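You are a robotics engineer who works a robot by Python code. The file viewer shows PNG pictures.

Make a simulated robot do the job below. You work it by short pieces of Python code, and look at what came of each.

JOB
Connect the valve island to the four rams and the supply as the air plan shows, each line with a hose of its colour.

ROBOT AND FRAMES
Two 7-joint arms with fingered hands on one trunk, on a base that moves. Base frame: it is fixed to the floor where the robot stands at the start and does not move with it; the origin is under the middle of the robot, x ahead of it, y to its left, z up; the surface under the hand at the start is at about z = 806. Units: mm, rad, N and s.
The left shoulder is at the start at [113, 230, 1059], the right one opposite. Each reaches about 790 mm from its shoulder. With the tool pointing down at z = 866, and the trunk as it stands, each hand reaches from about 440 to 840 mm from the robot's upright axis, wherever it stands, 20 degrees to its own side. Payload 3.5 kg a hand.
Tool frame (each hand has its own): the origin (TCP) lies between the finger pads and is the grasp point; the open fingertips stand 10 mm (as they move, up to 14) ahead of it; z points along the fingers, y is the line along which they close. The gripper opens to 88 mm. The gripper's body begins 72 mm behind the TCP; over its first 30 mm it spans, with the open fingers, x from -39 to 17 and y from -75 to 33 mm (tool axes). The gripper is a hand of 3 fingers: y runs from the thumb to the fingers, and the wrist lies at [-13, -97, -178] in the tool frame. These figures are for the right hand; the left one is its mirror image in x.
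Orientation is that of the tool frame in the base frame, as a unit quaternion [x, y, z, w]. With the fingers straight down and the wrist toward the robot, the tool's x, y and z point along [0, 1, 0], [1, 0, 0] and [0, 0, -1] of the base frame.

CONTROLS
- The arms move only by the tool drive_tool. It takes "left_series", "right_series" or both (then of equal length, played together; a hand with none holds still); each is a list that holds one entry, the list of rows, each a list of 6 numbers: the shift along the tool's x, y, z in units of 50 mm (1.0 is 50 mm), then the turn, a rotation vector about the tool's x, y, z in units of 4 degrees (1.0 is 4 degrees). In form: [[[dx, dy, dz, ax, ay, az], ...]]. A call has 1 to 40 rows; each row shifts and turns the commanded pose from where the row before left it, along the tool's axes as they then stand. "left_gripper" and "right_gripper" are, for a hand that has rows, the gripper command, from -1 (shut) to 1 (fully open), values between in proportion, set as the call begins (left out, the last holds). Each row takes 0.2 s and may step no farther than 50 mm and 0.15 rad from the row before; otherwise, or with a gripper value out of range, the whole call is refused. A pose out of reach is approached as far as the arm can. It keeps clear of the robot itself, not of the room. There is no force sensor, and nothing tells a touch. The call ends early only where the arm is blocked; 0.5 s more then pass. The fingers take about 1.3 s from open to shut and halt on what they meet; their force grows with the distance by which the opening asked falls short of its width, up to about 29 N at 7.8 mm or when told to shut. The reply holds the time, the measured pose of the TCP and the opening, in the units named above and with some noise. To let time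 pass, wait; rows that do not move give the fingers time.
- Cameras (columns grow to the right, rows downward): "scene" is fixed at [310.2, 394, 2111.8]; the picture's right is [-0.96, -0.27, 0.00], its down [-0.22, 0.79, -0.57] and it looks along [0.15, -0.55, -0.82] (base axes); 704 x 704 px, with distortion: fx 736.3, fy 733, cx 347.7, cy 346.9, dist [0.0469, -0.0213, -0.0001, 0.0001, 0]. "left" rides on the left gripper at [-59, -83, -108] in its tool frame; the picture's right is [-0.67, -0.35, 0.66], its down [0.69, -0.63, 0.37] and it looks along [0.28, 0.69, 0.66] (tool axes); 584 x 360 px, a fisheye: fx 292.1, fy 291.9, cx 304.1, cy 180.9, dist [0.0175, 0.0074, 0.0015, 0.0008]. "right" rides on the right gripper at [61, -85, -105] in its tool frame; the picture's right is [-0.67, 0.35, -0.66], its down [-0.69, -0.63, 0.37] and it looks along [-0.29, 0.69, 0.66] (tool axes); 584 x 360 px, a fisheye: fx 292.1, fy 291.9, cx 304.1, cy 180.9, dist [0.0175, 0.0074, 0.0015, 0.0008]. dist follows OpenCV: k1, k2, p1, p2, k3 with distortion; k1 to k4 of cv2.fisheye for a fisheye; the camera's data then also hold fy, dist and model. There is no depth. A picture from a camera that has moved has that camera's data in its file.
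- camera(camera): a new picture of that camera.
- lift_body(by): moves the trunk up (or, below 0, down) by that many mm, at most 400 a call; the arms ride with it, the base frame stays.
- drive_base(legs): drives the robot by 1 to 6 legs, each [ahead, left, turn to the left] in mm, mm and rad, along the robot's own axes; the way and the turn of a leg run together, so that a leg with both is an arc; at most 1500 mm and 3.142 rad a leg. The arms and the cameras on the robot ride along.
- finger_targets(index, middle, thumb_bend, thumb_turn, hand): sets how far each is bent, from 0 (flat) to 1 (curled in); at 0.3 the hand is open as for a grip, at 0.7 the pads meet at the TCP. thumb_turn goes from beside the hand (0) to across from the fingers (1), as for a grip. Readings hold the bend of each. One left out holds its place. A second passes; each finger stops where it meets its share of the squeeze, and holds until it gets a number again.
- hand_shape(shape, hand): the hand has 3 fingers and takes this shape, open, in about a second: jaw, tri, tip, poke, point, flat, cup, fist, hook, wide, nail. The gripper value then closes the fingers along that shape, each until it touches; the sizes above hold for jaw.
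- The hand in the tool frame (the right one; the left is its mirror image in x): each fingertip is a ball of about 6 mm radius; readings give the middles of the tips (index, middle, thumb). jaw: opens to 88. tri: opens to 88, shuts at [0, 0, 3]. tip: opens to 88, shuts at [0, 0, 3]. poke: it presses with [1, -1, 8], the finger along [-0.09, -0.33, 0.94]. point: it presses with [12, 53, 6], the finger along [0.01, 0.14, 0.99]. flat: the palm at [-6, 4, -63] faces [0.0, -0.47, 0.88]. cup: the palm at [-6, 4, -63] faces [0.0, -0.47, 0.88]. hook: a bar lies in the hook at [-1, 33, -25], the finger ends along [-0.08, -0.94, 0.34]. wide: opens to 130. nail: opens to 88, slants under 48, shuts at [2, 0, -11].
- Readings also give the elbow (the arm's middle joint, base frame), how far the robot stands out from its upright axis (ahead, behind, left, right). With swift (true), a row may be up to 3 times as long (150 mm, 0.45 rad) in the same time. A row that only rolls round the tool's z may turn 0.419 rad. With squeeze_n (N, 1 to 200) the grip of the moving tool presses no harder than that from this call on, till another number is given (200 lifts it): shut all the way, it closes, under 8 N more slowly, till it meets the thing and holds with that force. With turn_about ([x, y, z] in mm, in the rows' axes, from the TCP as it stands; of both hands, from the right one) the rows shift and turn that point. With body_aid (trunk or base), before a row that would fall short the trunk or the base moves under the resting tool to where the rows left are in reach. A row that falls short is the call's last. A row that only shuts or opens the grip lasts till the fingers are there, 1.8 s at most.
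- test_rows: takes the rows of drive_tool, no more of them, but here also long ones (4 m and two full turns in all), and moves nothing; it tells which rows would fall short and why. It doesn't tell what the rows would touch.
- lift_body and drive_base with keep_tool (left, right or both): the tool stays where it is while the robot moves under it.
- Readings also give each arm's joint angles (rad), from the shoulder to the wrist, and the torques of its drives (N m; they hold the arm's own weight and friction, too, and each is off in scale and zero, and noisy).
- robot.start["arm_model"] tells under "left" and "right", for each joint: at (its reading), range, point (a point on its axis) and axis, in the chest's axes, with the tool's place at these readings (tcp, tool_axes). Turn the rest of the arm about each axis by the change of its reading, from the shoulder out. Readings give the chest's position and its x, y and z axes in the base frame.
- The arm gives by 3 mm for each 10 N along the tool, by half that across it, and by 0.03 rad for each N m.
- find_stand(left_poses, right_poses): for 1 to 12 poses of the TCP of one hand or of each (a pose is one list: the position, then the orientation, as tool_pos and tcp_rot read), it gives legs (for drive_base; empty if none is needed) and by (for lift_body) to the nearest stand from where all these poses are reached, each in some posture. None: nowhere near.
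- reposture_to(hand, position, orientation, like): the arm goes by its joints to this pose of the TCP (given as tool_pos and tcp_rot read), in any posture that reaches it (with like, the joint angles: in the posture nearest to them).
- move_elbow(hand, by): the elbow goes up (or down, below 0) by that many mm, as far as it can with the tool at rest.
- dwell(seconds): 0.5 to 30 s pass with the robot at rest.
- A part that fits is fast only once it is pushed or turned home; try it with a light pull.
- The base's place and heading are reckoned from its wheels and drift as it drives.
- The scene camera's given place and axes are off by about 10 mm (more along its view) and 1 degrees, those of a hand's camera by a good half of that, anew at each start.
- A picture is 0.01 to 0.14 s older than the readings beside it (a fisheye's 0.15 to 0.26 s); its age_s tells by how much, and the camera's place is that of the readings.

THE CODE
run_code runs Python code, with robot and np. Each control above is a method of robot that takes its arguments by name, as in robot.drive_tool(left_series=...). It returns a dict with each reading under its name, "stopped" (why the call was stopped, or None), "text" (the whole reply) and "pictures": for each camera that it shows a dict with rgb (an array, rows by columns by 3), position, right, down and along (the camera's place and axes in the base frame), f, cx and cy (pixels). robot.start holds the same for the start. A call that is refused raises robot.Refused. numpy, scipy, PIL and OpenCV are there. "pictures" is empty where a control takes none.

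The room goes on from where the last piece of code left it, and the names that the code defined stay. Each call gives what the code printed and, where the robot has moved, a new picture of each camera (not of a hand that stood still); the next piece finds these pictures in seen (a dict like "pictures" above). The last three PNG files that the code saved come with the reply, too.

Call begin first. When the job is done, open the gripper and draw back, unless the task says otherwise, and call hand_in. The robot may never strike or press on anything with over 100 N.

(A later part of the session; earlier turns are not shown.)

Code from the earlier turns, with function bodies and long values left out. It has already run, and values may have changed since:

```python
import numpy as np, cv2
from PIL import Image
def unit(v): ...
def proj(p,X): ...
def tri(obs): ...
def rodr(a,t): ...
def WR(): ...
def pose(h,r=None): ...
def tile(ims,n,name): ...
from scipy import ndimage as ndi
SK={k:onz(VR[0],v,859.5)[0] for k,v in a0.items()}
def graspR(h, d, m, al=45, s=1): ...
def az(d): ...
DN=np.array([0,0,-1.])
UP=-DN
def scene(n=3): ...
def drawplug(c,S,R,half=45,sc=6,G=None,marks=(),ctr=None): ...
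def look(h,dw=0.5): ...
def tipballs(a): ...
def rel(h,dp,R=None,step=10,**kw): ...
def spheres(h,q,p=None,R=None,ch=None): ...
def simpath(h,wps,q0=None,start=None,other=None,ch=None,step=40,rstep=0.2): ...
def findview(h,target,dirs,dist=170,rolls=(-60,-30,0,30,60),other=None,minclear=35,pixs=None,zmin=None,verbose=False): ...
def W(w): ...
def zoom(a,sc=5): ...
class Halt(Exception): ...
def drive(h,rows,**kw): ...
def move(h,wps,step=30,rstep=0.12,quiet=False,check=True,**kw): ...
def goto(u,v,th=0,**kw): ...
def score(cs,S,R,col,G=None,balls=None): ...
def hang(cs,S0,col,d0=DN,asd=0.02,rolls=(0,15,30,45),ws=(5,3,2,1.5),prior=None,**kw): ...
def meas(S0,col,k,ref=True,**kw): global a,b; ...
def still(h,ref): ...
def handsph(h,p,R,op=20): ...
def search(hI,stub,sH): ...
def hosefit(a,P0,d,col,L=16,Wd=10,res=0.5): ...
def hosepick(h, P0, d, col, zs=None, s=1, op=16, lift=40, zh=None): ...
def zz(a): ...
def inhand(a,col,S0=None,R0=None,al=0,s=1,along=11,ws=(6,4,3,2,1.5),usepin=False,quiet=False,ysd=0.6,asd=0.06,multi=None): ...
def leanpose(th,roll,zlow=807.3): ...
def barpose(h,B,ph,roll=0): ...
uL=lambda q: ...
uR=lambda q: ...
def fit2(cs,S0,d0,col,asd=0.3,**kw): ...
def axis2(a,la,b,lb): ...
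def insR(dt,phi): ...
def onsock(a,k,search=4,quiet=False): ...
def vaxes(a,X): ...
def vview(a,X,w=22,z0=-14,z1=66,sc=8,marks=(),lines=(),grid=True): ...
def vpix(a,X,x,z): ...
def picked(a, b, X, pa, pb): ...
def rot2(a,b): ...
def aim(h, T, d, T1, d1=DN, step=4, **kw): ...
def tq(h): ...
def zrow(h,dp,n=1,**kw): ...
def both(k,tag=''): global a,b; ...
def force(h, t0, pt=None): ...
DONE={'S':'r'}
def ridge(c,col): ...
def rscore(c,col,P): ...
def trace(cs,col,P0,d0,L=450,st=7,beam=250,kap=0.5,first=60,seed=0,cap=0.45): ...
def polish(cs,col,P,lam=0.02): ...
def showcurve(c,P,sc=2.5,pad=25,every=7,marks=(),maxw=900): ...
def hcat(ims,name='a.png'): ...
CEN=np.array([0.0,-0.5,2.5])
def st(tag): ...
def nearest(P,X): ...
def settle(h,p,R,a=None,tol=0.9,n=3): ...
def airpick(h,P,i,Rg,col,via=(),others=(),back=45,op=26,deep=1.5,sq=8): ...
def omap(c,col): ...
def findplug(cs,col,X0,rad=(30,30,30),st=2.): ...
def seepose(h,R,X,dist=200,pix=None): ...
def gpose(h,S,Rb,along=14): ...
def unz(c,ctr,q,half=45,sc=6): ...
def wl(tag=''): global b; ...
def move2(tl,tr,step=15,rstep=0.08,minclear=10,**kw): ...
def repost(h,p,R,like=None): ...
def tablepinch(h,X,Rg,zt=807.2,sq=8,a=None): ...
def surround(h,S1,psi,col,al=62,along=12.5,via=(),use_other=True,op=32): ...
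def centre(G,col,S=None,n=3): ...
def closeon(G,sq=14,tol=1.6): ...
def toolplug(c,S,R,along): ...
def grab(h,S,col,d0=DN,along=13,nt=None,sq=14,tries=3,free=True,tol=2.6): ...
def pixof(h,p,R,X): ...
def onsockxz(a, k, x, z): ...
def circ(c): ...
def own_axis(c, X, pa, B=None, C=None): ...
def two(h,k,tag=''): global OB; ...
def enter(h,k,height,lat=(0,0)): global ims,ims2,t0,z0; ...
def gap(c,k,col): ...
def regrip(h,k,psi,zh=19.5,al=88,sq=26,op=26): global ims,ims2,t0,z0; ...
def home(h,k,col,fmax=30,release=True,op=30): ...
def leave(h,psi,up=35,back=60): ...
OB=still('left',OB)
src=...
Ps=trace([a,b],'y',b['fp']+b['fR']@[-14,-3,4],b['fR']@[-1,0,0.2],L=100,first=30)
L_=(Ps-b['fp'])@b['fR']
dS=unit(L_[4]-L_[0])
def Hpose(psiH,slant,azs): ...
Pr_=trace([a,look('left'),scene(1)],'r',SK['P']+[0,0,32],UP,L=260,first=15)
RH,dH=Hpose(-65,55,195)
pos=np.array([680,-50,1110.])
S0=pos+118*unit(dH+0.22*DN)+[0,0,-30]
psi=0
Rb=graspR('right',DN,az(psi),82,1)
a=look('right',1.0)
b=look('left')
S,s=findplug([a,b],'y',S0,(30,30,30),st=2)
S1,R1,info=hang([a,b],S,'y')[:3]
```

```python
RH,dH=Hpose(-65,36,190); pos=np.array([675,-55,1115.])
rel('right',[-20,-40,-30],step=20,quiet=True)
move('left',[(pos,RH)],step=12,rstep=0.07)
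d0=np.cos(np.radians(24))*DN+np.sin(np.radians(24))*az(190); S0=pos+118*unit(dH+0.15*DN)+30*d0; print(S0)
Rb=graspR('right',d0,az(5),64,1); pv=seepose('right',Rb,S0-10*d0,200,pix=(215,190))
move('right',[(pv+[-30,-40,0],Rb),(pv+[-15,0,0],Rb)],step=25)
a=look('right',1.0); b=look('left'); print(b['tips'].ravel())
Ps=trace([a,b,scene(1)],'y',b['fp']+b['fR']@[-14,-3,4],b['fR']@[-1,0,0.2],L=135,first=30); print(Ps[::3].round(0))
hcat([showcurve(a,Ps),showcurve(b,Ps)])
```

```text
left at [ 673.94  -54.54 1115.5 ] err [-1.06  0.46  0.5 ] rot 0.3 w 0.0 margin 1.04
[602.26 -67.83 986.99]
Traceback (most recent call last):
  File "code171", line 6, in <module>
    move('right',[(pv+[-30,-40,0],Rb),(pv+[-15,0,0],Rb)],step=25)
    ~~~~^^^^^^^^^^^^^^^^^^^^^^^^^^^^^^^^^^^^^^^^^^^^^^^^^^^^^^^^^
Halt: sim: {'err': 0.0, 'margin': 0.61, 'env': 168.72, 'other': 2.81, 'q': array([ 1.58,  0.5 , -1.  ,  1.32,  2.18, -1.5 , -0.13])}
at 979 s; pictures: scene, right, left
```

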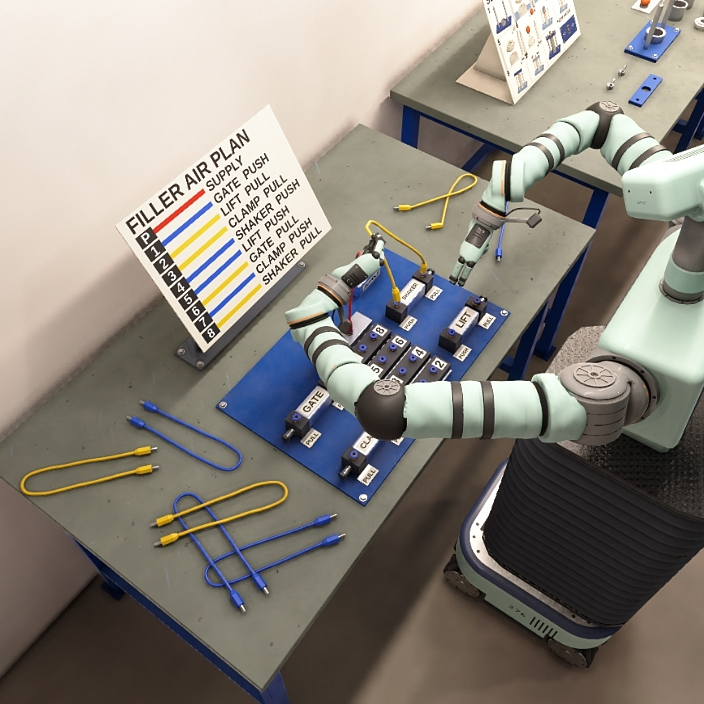

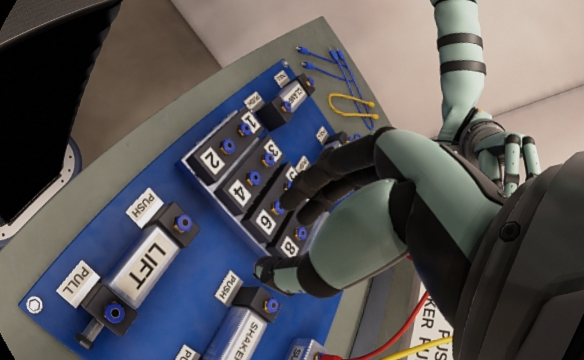

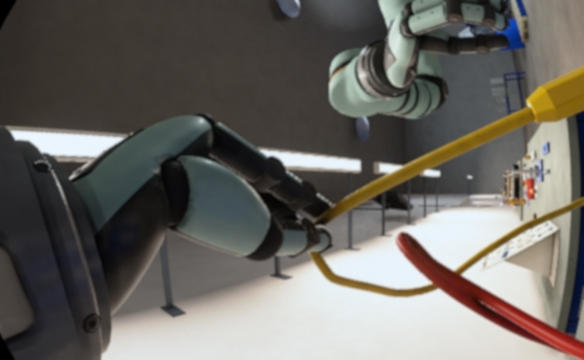

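```python
a=look('right',1.0); b=look('left'); sc_=scene(2); print(b['tips'].ravel())
Ps=trace([b,sc_],'y',b['fp']+b['fR']@[-14,-3,4],b['fR']@[-1,0,0.2],L=140,first=30); print(Ps[::3].round(0))
d0=unit(Ps[14]-Ps[9]); tl=np.array([529,108.]); i=np.argmin(np.linalg.norm(proj(b,Ps)-tl,axis=1)); S0=Ps[i]+30*d0; print(i,S0,d0)
hcat([showcurve(sc_,Ps),showcurve(b,Ps)])
for psi in [0,15,30]:
    for al in [58,64]:
        Rb=graspR('right',d0,az(psi),al,1); pb=S0-13.5*d0-Rb@CEN; m=unit(az(psi)-d0*(az(psi)@d0))
        w=simpath('right',[(pb-50*m+[0,-10,0],Rb),(pb,Rb)]); print(psi,al,w)
```

```text
[-10.7   2.7   4.4   7.5   1.2   4.5  -0.4 -10.4   3.5]
[[ 666.  -65. 1103.]
 [ 658.  -78. 1089.]
 [ 649.  -90. 1075.]
 [ 640. -102. 1060.]
 [ 632. -114. 1045.]
 [ 624. -126. 1029.]
 [ 615. -136. 1013.]]
20 [ 600.11 -158.82  979.17] [-0.38 -0.58 -0.72]
0 58 {'err': 0.0, 'margin': 0.52, 'env': 116.42, 'other': 27.72, 'q': array([ 1.78,  0.49, -1.41,  1.47,  2.11, -1.75,  0.22])}
0 64 {'err': 0.0, 'margin': 0.53, 'env': 116.42, 'other': 17.64, 'q': array([ 1.77,  0.46, -1.39,  1.38,  2.21, -1.81,  0.23])}
15 58 {'err': 0.0, 'margin': 0.54, 'env': 120.84, 'other': 26.96, 'q': array([ 1.71,  0.51, -1.32,  1.42,  2.22, -1.77, -0.04])}
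15 64 {'err': 0.0, 'margin': 0.49, 'env': 120.39, 'other': 17.52, 'q': array([ 1.71,  0.46, -1.31,  1.31,  2.32, -1.85, -0.01])}
30 58 {'err': 0.0, 'margin': 0.4, 'env': 127.57, 'other': 27.66, 'q': array([ 1.64,  0.49, -1.22,  1.3 ,  2.4 , -1.87, -0.3 ])}
30 64 {'err': 0.0, 'margin': 0.3, 'env': 126.65, 'other': 18.97, 'q': array([ 1.65,  0.43, -1.23,  1.17,  2.5 , -1.98, -0.25])}
at 981 s; pictures: scene, a.png
```

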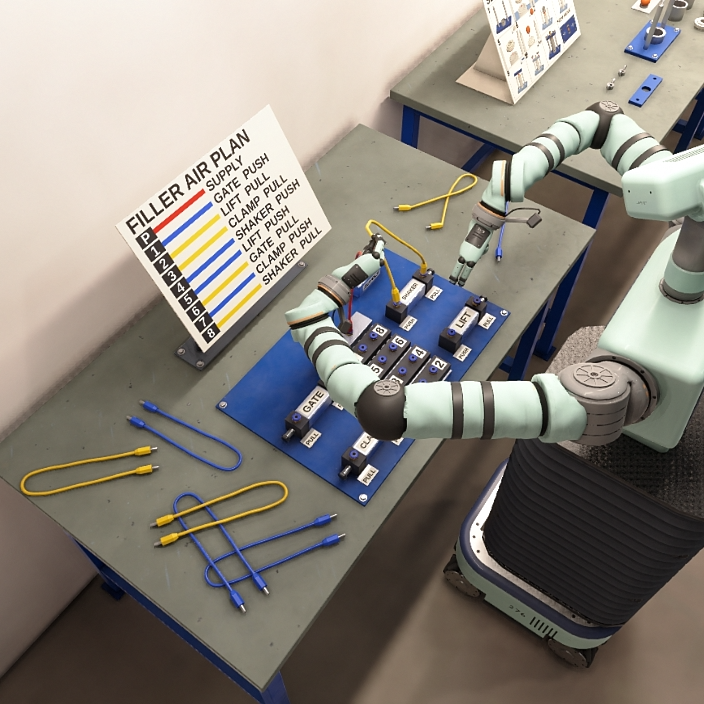

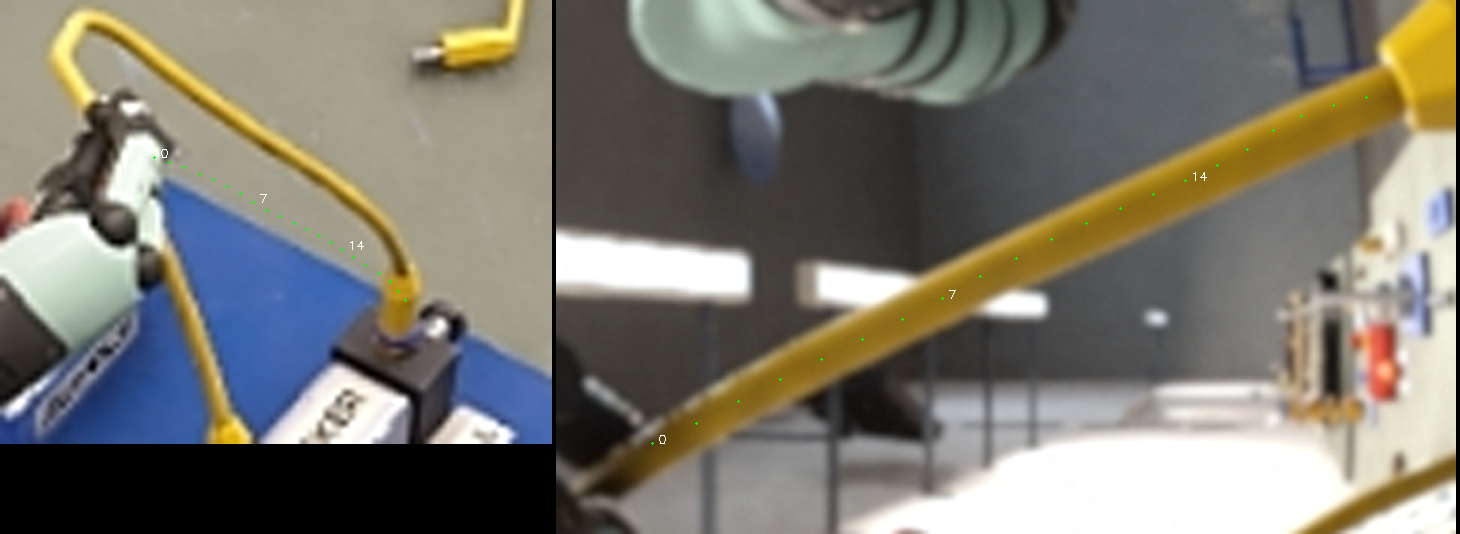

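```python
X,res=tri([(b,np.array([530,107.])),(sc_,np.array([393.3,288.5]))]); print(X,res,np.linalg.norm(X-b['fp']))
Ps=trace([b,sc_],'y',X,unit(b['fp']-X),L=60,first=15); d0=unit(Ps[0]-Ps[-1]); S0=X+30*d0; print(S0,d0)
hcat([showcurve(sc_,Ps,marks=[S0]),showcurve(b,Ps)])
for psi in [0,15,30]:
    for al in [58,64]:
        Rb=graspR('right',d0,az(psi),al,1); pb=S0-13.5*d0-Rb@CEN; m=unit(az(psi)-d0*(az(psi)@d0))
        w=simpath('right',[(pb-50*m+[0,-10,0],Rb),(pb,Rb)]); print(psi,al,w)
```

```text
[ 625.63  -52.44 1007.28] [-0.17  0.3   0.93  1.53] 117.49903459842335
[614.89 -52.24 979.27] [-0.36  0.01 -0.93]
0 58 {'err': 0.0, 'margin': 0.54, 'env': 139.73, 'other': 15.09, 'q': array([ 1.5 ,  0.5 , -1.11,  1.52,  1.79, -1.19, -0.02])}
0 64 {'err': 0.0, 'margin': 0.56, 'env': 139.78, 'other': 5.64, 'q': array([ 1.5 ,  0.47, -1.08,  1.43,  1.92, -1.26, -0.06])}
15 58 {'err': 0.0, 'margin': 0.55, 'env': 142.86, 'other': 16.19, 'q': array([ 1.4 ,  0.47, -0.98,  1.43,  2.  , -1.25, -0.44])}
15 64 {'err': 0.0, 'margin': 0.58, 'env': 142.94, 'other': 7.37, 'q': array([ 1.42,  0.42, -0.95,  1.31,  2.11, -1.37, -0.43])}
30 58 {'err': 0.0, 'margin': 0.58, 'env': 145.39, 'other': 18.47, 'q': array([ 1.34,  0.39, -0.85,  1.27,  2.21, -1.45, -0.77])}
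30 64 {'err': 0.0, 'margin': 0.51, 'env': 145.58, 'other': 10.18, 'q': array([ 1.38,  0.33, -0.83,  1.14,  2.3 , -1.59, -0.72])}
at 981 s; pictures: a.png
```

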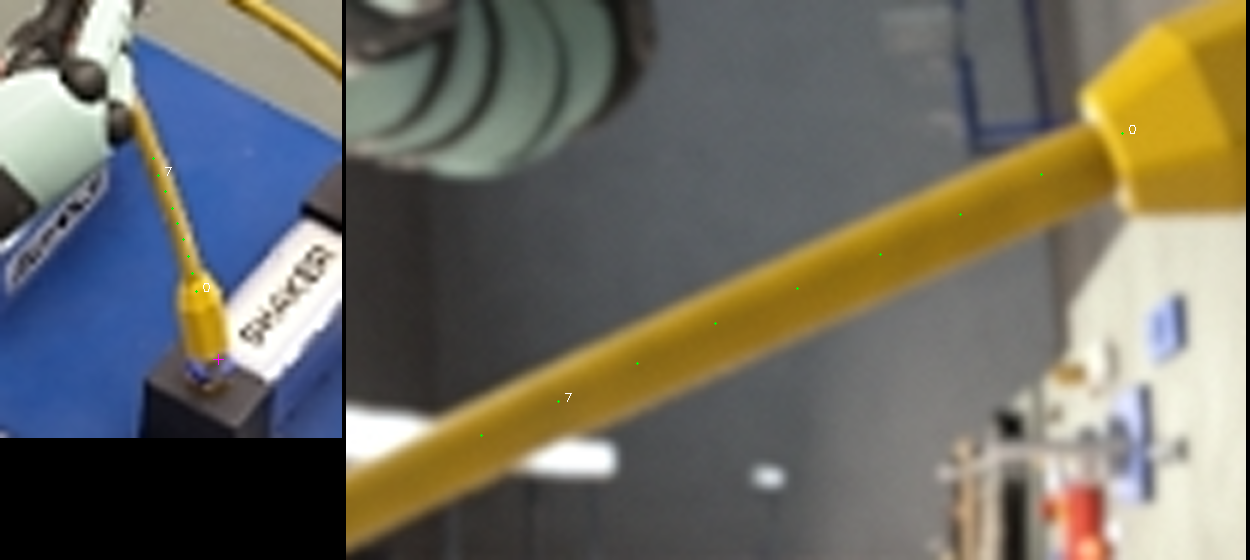

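```python
src='''
def surround(h,S,d,psi,col,al=62,along=13.5,via=(),op=32,asd=0.12):
    d=unit(d); Rb=graspR(h,d,az(psi),al,1); pb=np.asarray(S,float)-along*d-Rb@CEN; m=unit(az(psi)-d*(az(psi)@d))
    move(h,list(via)+[(pb-55*m,Rb)],step=25,grip=W(op),squeeze_n=200,quiet=True)
    move(h,[(pb-5*m,Rb)],step=10,quiet=True); c=look(h,1.0); best=None
    e,v=np.cross(d,unit(S-c['position'])),unit(S-c['position']); e=unit(e); f=np.cross(v,e); o=omap(c,col); A=[]
    g=np.arange(-12,12.1,1.); G=np.array([S+x*e+y*f for x in g for y in g]); sm=lambda pts:np.mean([ndi.map_coordinates(o,proj(c,G+x*e-z*d)[:,::-1].T,order=1) for x,z in pts],0)
    s=sm([(x,z) for x in (-4.5,0,4.5) for z in (0,7,14,20)])-sm([(x,z) for x in (-10,10) for z in (2,10)]+[(x,z) for x in (-5,5) for z in (-9,)]); S=G[np.argmax(s)]
    S,R,im=hang([c],S,col,d0=d,asd=asd,balls=tipballs(c))[:3]; o,B=toolplug(c,S,R,along)
    print('plug',S,R[:,2],'n,y,along',o,'d tool',B[:,2],'rms %.2f'%im['rms'],im['n'],'roll %.0f'%(np.degrees(np.arctan2(*(c['fR'][:,1]@R[:,:2])[::-1]))%60))
    Image.fromarray(drawplug(c,S,R,half=60,sc=5)).save('a.png'); return S,R
'''
open('lib34.py','w').write(src); exec(src)
S,R=surround('right',S0,d0,20,'y',al=60)
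```

```text
plug [620.7  -57.52 977.18] [-0.33 -0.03 -0.94] n,y,along [-7.84 -5.02  0.56] d tool [ 0.49 -0.05  0.87] rms 0.10 [49] roll 9
at 986 s; pictures: scene, right, a.png
```

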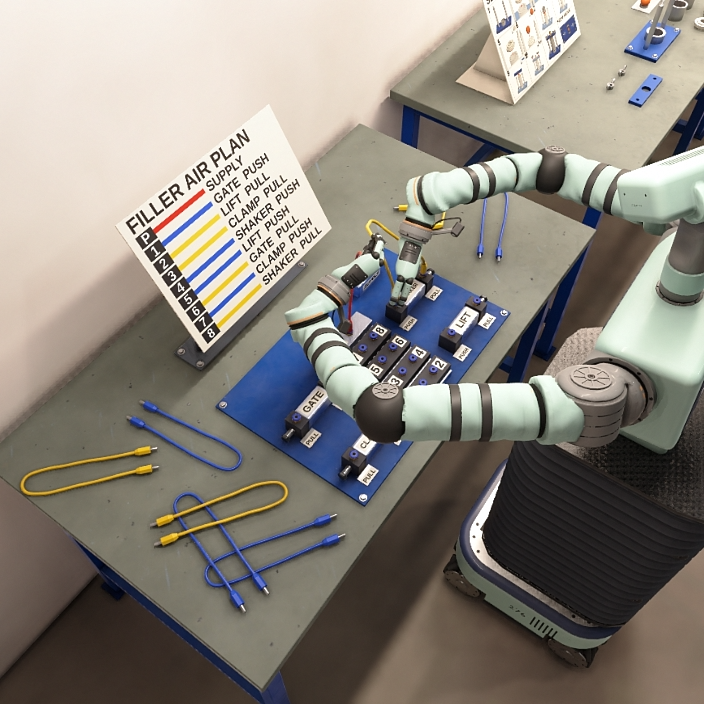

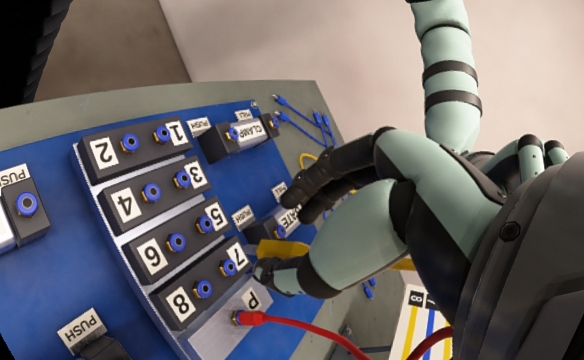

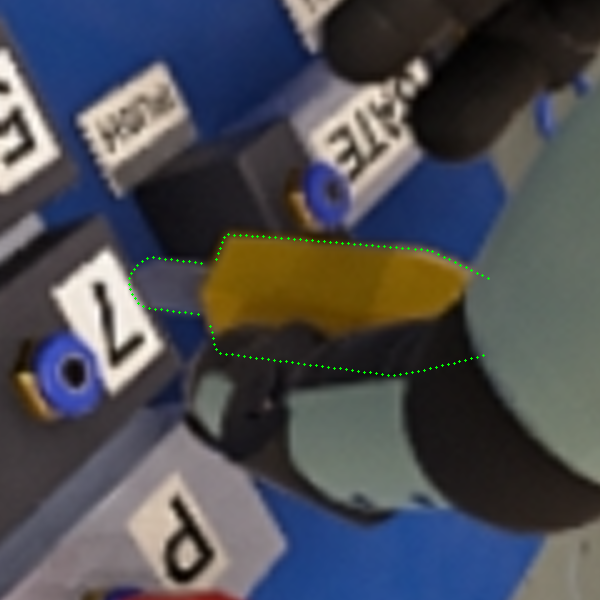

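```python
src='''
NT={'right':0.15,'left':0.0}
def rollof(c,R): return np.degrees(np.arctan2(*(c['fR'][:,1]@R[:,:2])[::-1]))%60
def grab(h,S,R,col,along=13,nt=None,sq=11,tries=3,asd=0.08,tol=(-3.2,2.6),turn=True,bias=0):
    nt=NT[h] if nt is None else nt; ims=[]
    for k in range(tries):
        c=look(h,0.6); turned=not turn or k>0
        for i in range(6):
            S,R,im=hang([c],S,col,d0=R[:,2],asd=asd,balls=tipballs(c),rolls=(0,12,24,36,48))[:3]; o,B=toolplug(c,S,R,along); e=o-[nt,0,0]; ro=rollof(c,R)
            print(' n,y,along',o,'rms %.2f'%im['rms'],im['n'],'d',B[:,2],'roll %.0f'%ro)
            if im['rms']>0.33 or im['n'][0]<(40 if i==0 else 60) or np.linalg.norm(e)>14: hcat(ims+[drawplug(c,S,R,half=50,sc=4)]); raise Halt('poor fit')
            if not turned and np.linalg.norm(e)<4:
                turned=True
                if abs(30-ro)>10:
                    dl=30-ro
                    if abs(dl)>24 and bias and np.sign(dl)!=bias: dl+=60*bias
                    A=rodr(R[:,2],np.radians(dl)); p,Rh=pose(h); C=S-along*R[:,2]+p-c['fp']
                    move(h,[(C+A@(p+c['fR']@B@e-C),A@Rh)],step=5,rstep=0.06,quiet=True); c=look(h,0.6); continue
            if (abs(e[0])<0.5 and abs(e[1])<1.5 and abs(e[2])<1.2) or i==5: break
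            zrow(h,c['fR']@B@e,max(1,int(np.ceil(np.linalg.norm(e)/4)))); c=look(h,0.6)
        ims.append(drawplug(c,S,R,half=45,sc=4))
        drive(h,[[0]*6],grip=-1,squeeze_n=7); c=look(h,0.5); t=c['tips']; df=t[0,1]-t[1,1]; print('closed',t.ravel(),'diff %.1f'%df); ims.append(zoom(c,2.9))
        if tol[0]<=df<=tol[1]+1 and t[0,1]+t[1,1]-2*t[2,1]>30:
            drive(h,[[0]*6]*2,grip=-1,squeeze_n=sq); c=look(h,2.0); print('firm',c['tips'].ravel()); ims.append(zoom(c,2.9)); hcat(ims[-5:]); return c
        nt=o[0]-np.clip(df/5.5,-1.4,1.4); drive(h,[[0]*6]*2,grip=W(28))
    hcat(ims[-5:]); raise Halt('not balanced')
'''
open('lib35.py','w').write(src); exec(src)
a=grab('right',S,R,'y')
```

```text
n,y,along [-7.67 -5.17  0.87] rms 0.11 [48] d [ 0.49 -0.05  0.87] roll 9
 n,y,along [-0.79  0.08 -0.24] rms 0.17 [102] d [ 0.5  -0.07  0.86] roll 6
 n,y,along [-0.02  1.75  0.76] rms 0.17 [99] d [0.49 0.01 0.87] roll 32
 n,y,along [ 0.13 -0.29 -0.42] rms 0.18 [99] d [0.47 0.02 0.88] roll 32
closed [  7.1   9.9   3.3  -7.5   9.    2.1   0.1 -11.6   3.2] diff 0.9
firm [  8.1   9.6   3.7  -7.    9.4   2.5   0.  -10.7   2.3]
at 996 s; pictures: scene, right, a.png
```

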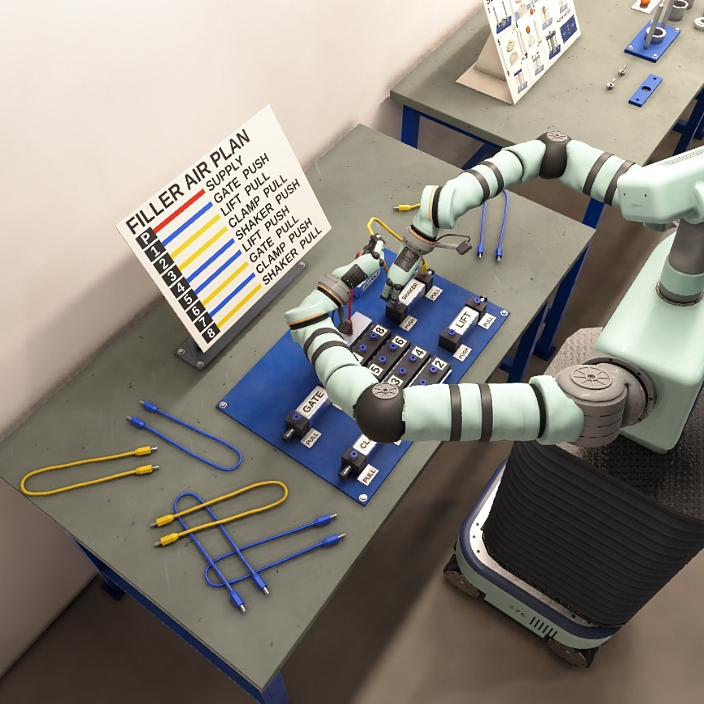

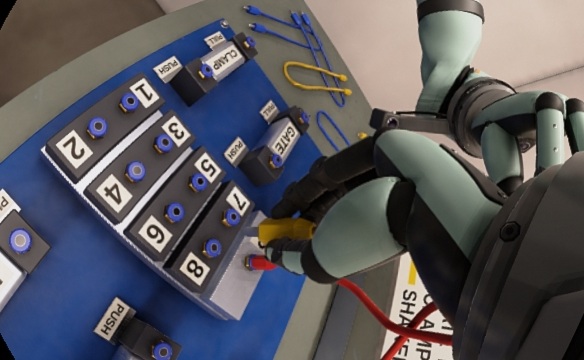

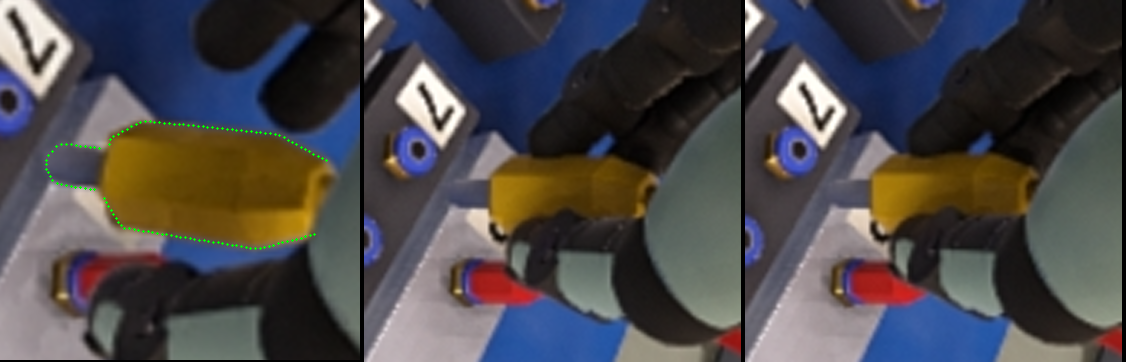

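```python
ims=[]
drive('left',[[0]*6]*2,grip=W(28)); a=look('right',0.8); print(a['tips'].ravel()); ims.append(zoom(a,3))
p,R=pose('left'); move('left',[(p-55*R[:,2],R),(p-55*R[:,2]+[-30,70,0],R)],step=14,quiet=True); a=look('right',0.5); print(a['tips'].ravel()); ims.append(zoom(a,3))
k='8'; Rb2=graspR('right',DN,az(-20),68,1); pT=SK[k]+[0,0,55]-Rb2@[8,0,0]
move('right',[(pT+[-12,-8,25],Rb2),(pT,Rb2)],step=10,rstep=0.06); a=look('right',0.5); print(a['tips'].ravel()); ims.append(zoom(a,3))
V=findview('left',SK[k]+[0,0,20],[az(140)+[0,0,0.45],az(125)+[0,0,0.45],az(155)+[0,0,0.45],az(140)+[0,0,0.6]],dist=215,minclear=30,verbose=True)
hcat(ims)
```

```text
[  6.8   9.8   3.1  -7.2   7.9   3.2   0.  -10.7   2.3]
[ 8.4 10.6  4.1 -7.7  7.9  1.7  0.2 -8.2  1.9]
right at [662.   -30.92 918.6 ] err [-0.54  1.24 -1.05] rot 0.3 w 4.9 margin 0.78
[  7.7  10.2   3.7  -8.5   6.6   2.9  -0.1 -10.5   2.9]
1.56 [638.3   82.18 902.75] [ 1.06  1.38 -1.21  2.01  1.03 -0.59  0.89] (np.float64(35.267428449678675), np.float64(40.5430849940976), 3, 0)
1.53 [640.17  65.31 908.4 ] [ 1.5   1.4  -1.93  1.99  2.25  0.37 -0.32] (np.float64(32.389546800436406), np.float64(40.084679978954284), 3, -30)
at 1008 s; pictures: scene, right, left, a.png
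```

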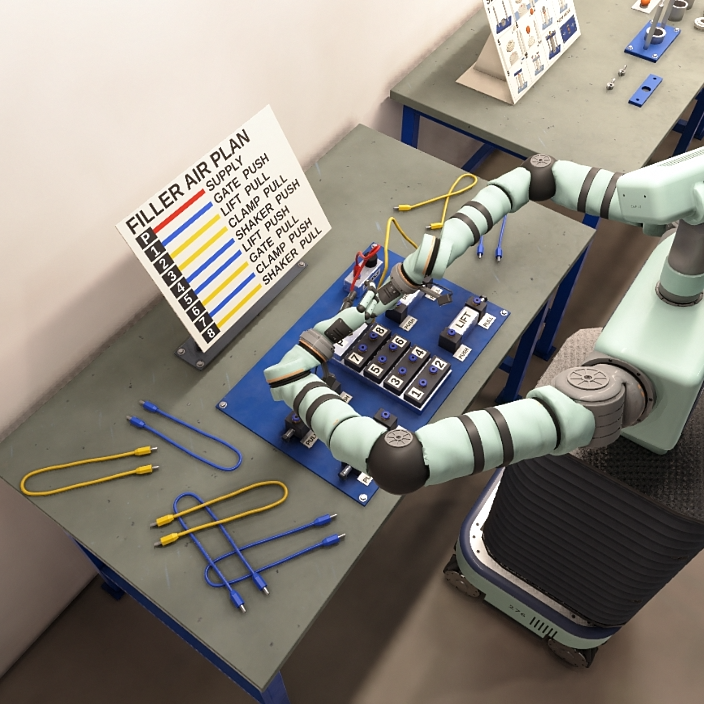

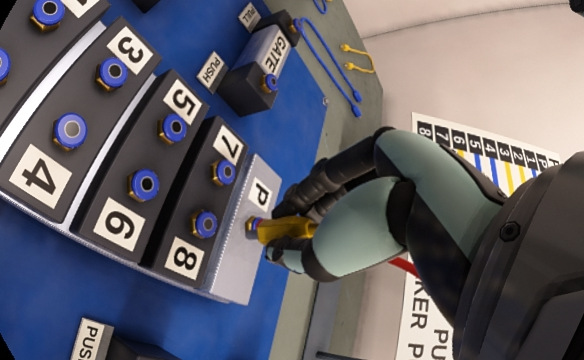

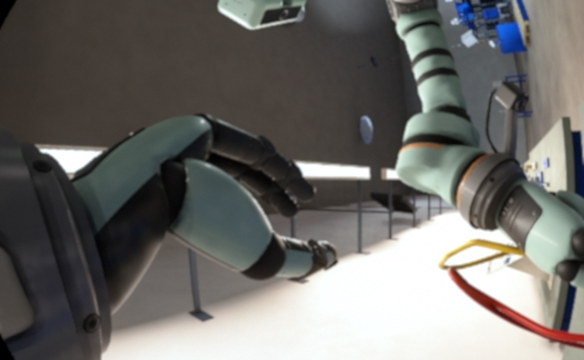

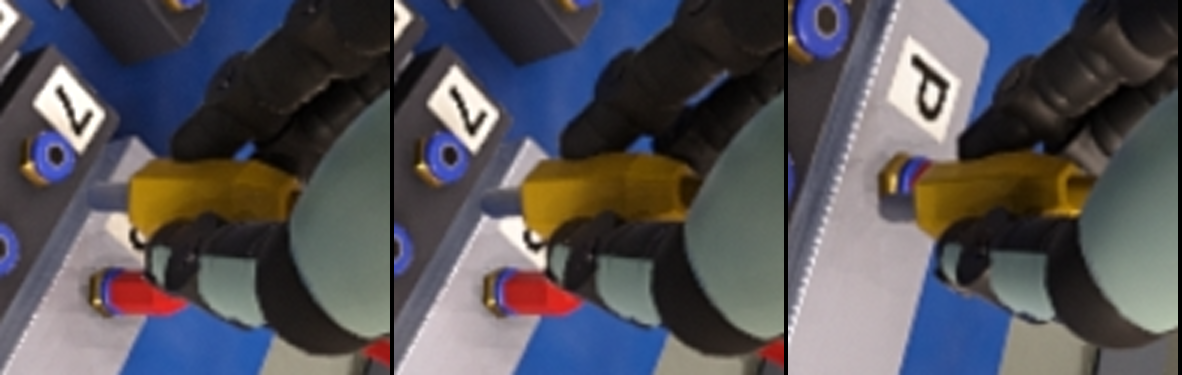

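```python
pl,Rl=V[0][1:3]; pl=pl+[-12,15,14]
move('left',[(pl+[-20,50,110],Rl),(pl,Rl)],step=25,grip=-0.9)
a=onsock(look('right'),k); b=onsock(look('left'),k); print(a['tips'].ravel())
tile([vview(a,SK[k],sc=9,z1=80,w=28),vview(b,SK[k],sc=9,z1=80,w=28)],2,'a.png')
```

```text
left at [626.03  96.2  916.9 ] err [-0.27 -0.98  0.15] rot 0.2 w 5.5 margin 0.21
onsock right [ 0.58 -0.67  0.22] 0.89
onsock left [1.05 0.88 0.28] 0.85
[ 8.5  9.   2.9 -8.   4.7  2.4  1.5 -9.6  3.1]
at 1020 s; pictures: scene, left, a.png
```

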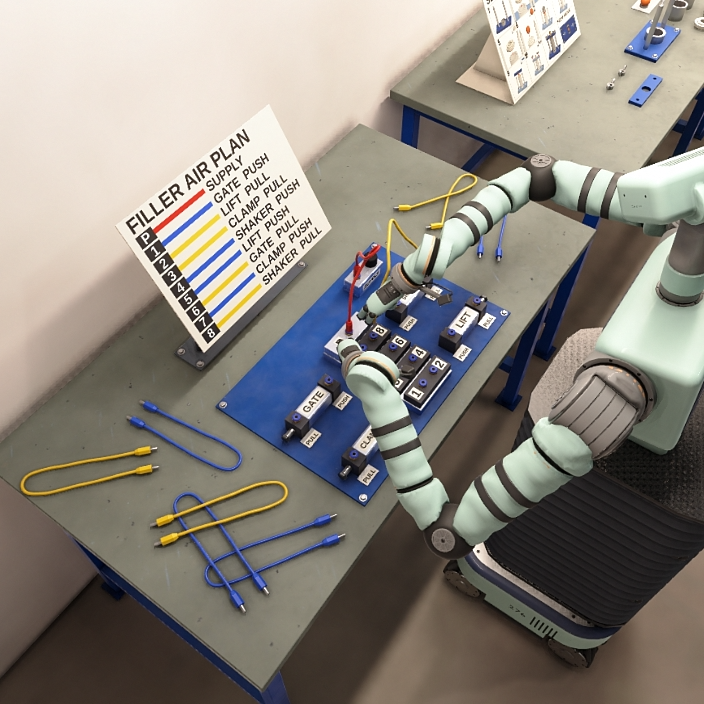

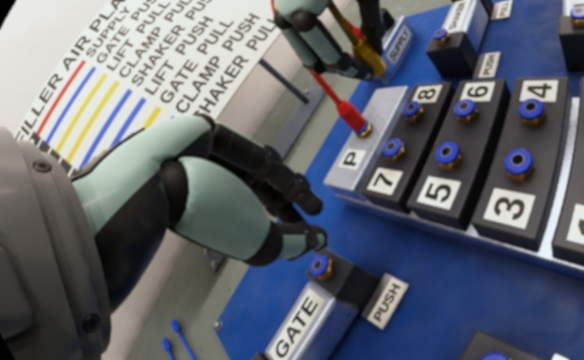

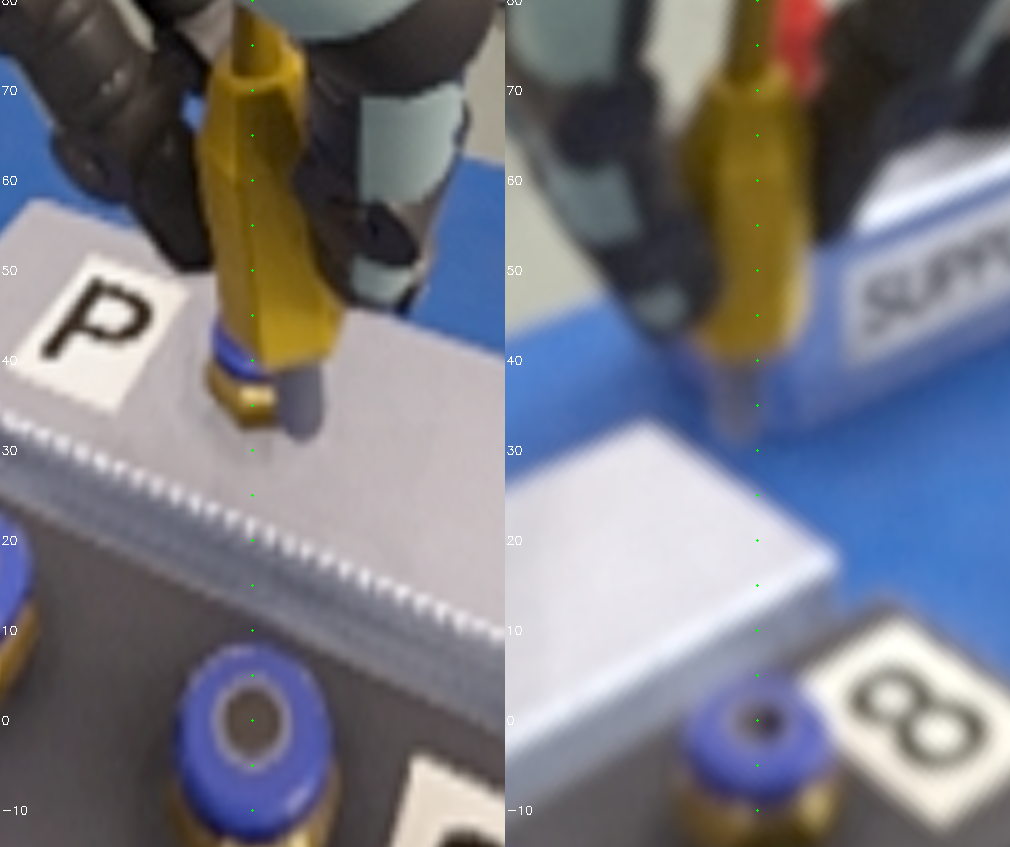

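```python
import inspect, glob
import re,os
files=sorted(glob.glob('lib*.py'),key=lambda s:int(re.findall(r'\d+',s)[0]))
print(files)
import ast
SRC={}
for f in files:
    s=open(f).read()
    try: t=ast.parse(s)
    except Exception as e: print(f,e); continue
    for n in t.body:
        if isinstance(n,(ast.FunctionDef,ast.ClassDef)): SRC[n.name]=(f,ast.get_source_segment(s,n))
def src(*names):
    for n in names:
        if n in SRC: print('#',SRC[n][0]); print(SRC[n][1])
        else: print('# no source',n)
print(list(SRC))
src('picked','aim','enter','regrip','home','gap','leave','two','vview','vpix','onsock','onsockxz','own_axis')
```

```text
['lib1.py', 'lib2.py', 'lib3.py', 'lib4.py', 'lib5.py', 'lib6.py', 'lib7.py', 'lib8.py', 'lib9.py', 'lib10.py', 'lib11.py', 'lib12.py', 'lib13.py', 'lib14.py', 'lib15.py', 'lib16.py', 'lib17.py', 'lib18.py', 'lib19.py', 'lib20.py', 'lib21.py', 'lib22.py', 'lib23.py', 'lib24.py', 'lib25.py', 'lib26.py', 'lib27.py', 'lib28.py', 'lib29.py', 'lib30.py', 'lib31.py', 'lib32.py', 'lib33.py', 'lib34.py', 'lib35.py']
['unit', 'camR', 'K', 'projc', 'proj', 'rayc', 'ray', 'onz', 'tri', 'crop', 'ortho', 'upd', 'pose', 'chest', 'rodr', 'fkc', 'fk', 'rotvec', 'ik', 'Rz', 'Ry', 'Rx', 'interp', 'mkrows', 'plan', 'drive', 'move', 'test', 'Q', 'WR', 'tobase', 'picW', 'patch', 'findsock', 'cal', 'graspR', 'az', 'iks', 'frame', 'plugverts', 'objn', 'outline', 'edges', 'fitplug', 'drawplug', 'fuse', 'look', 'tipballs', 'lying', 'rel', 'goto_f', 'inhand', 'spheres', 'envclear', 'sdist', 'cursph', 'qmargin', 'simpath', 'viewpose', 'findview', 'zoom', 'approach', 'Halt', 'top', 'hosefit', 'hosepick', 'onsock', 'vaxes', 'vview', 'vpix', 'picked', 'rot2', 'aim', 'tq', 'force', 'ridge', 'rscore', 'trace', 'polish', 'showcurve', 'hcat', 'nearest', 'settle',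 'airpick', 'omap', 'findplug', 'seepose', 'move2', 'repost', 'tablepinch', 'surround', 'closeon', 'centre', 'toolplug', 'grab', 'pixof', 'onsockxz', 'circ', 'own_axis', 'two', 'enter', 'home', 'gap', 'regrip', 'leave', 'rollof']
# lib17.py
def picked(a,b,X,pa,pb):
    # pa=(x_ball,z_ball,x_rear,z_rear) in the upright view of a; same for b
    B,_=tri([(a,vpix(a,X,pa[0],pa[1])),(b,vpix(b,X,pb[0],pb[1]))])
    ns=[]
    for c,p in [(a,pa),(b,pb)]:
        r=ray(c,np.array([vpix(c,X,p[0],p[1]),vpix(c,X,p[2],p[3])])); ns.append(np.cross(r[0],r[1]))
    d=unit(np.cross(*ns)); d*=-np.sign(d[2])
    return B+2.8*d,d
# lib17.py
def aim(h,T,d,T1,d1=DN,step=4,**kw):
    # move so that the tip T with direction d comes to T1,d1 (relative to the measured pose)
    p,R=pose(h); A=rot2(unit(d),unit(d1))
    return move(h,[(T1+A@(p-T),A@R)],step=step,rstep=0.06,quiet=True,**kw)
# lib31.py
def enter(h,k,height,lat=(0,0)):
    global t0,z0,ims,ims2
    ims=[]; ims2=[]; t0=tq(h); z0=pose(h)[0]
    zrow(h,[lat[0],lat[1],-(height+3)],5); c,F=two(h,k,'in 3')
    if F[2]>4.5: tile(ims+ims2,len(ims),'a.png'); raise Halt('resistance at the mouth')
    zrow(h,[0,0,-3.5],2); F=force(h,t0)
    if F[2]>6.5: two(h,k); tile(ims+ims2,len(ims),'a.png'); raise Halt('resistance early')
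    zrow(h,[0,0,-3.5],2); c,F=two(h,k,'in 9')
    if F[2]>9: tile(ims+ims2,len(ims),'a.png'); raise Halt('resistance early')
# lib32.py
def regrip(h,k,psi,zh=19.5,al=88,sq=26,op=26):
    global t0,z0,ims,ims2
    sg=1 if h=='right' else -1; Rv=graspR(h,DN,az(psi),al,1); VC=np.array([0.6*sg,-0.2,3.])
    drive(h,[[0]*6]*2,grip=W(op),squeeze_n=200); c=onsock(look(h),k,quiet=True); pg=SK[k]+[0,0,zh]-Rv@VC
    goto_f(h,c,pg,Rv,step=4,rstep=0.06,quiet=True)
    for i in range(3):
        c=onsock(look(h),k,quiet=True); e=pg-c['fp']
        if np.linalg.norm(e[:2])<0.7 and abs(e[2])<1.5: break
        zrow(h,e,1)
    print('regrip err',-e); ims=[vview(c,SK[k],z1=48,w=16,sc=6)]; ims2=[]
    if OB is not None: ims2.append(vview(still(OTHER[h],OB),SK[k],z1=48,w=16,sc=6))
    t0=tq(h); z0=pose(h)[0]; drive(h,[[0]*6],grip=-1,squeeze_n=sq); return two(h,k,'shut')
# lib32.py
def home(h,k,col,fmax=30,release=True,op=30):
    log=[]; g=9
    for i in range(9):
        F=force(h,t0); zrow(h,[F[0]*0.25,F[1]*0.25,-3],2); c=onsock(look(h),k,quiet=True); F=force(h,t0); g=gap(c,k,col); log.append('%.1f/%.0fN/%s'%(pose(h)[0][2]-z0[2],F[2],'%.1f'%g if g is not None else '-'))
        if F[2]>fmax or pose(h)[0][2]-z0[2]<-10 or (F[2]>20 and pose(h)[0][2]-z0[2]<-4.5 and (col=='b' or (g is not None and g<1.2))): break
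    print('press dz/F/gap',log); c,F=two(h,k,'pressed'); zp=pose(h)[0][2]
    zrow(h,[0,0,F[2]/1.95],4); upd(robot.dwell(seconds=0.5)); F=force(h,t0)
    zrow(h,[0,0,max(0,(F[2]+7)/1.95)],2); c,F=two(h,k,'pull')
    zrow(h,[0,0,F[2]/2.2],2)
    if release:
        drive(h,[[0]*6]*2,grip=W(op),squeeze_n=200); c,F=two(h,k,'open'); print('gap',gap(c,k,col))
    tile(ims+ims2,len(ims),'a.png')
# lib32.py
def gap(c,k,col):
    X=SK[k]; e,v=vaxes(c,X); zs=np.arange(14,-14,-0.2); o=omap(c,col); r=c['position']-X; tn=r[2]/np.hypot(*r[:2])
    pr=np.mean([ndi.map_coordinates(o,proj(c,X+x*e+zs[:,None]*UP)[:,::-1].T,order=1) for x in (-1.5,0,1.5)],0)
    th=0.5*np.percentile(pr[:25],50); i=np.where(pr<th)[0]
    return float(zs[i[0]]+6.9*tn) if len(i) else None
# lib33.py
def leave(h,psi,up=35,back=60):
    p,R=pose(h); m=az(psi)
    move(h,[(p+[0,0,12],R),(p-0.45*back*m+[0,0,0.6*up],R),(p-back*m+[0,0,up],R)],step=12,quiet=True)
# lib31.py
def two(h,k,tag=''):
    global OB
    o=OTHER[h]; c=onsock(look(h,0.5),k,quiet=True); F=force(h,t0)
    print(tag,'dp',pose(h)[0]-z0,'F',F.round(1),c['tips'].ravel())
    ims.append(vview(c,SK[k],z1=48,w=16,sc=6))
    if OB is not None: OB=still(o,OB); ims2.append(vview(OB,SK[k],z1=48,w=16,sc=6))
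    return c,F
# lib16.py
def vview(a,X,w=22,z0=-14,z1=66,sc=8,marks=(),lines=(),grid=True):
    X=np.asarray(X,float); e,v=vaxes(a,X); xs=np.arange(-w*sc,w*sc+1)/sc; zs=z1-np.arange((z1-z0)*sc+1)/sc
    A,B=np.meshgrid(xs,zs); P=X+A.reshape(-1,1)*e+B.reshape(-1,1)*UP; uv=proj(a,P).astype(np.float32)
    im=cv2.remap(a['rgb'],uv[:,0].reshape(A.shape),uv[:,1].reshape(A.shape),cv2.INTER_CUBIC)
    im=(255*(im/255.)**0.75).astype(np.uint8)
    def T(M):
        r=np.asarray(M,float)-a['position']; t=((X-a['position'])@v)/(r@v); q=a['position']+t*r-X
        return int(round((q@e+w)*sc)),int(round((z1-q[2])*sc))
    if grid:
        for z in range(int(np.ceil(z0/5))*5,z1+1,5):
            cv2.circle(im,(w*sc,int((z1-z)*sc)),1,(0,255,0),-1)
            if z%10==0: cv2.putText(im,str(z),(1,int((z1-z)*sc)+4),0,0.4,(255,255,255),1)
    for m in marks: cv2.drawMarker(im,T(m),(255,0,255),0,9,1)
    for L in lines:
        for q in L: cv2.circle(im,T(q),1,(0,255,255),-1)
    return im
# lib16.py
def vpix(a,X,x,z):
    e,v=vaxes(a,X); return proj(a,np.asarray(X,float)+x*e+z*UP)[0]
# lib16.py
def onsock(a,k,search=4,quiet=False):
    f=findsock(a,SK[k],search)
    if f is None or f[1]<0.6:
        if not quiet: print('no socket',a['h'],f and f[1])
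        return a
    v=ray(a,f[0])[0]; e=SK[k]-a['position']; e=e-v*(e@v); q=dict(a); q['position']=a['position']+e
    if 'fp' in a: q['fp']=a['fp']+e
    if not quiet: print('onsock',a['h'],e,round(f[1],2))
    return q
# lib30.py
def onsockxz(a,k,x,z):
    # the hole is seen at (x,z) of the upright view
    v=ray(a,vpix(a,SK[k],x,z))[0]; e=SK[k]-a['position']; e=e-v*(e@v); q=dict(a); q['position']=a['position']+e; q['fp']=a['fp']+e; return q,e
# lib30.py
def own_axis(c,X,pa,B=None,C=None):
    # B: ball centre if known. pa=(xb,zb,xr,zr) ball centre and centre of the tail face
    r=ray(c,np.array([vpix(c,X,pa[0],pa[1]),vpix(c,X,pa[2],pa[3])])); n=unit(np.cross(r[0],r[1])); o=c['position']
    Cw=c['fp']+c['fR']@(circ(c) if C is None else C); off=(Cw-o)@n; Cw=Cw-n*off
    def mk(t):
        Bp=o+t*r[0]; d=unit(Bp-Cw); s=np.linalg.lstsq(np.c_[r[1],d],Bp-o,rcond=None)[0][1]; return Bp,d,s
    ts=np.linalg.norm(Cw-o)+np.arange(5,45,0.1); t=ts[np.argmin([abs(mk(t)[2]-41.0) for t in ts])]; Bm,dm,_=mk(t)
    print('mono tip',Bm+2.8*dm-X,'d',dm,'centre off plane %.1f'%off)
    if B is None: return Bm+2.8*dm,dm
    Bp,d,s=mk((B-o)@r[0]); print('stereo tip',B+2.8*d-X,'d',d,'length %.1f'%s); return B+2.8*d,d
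at 1020 s; pictures: none, as the robot has not moved
```

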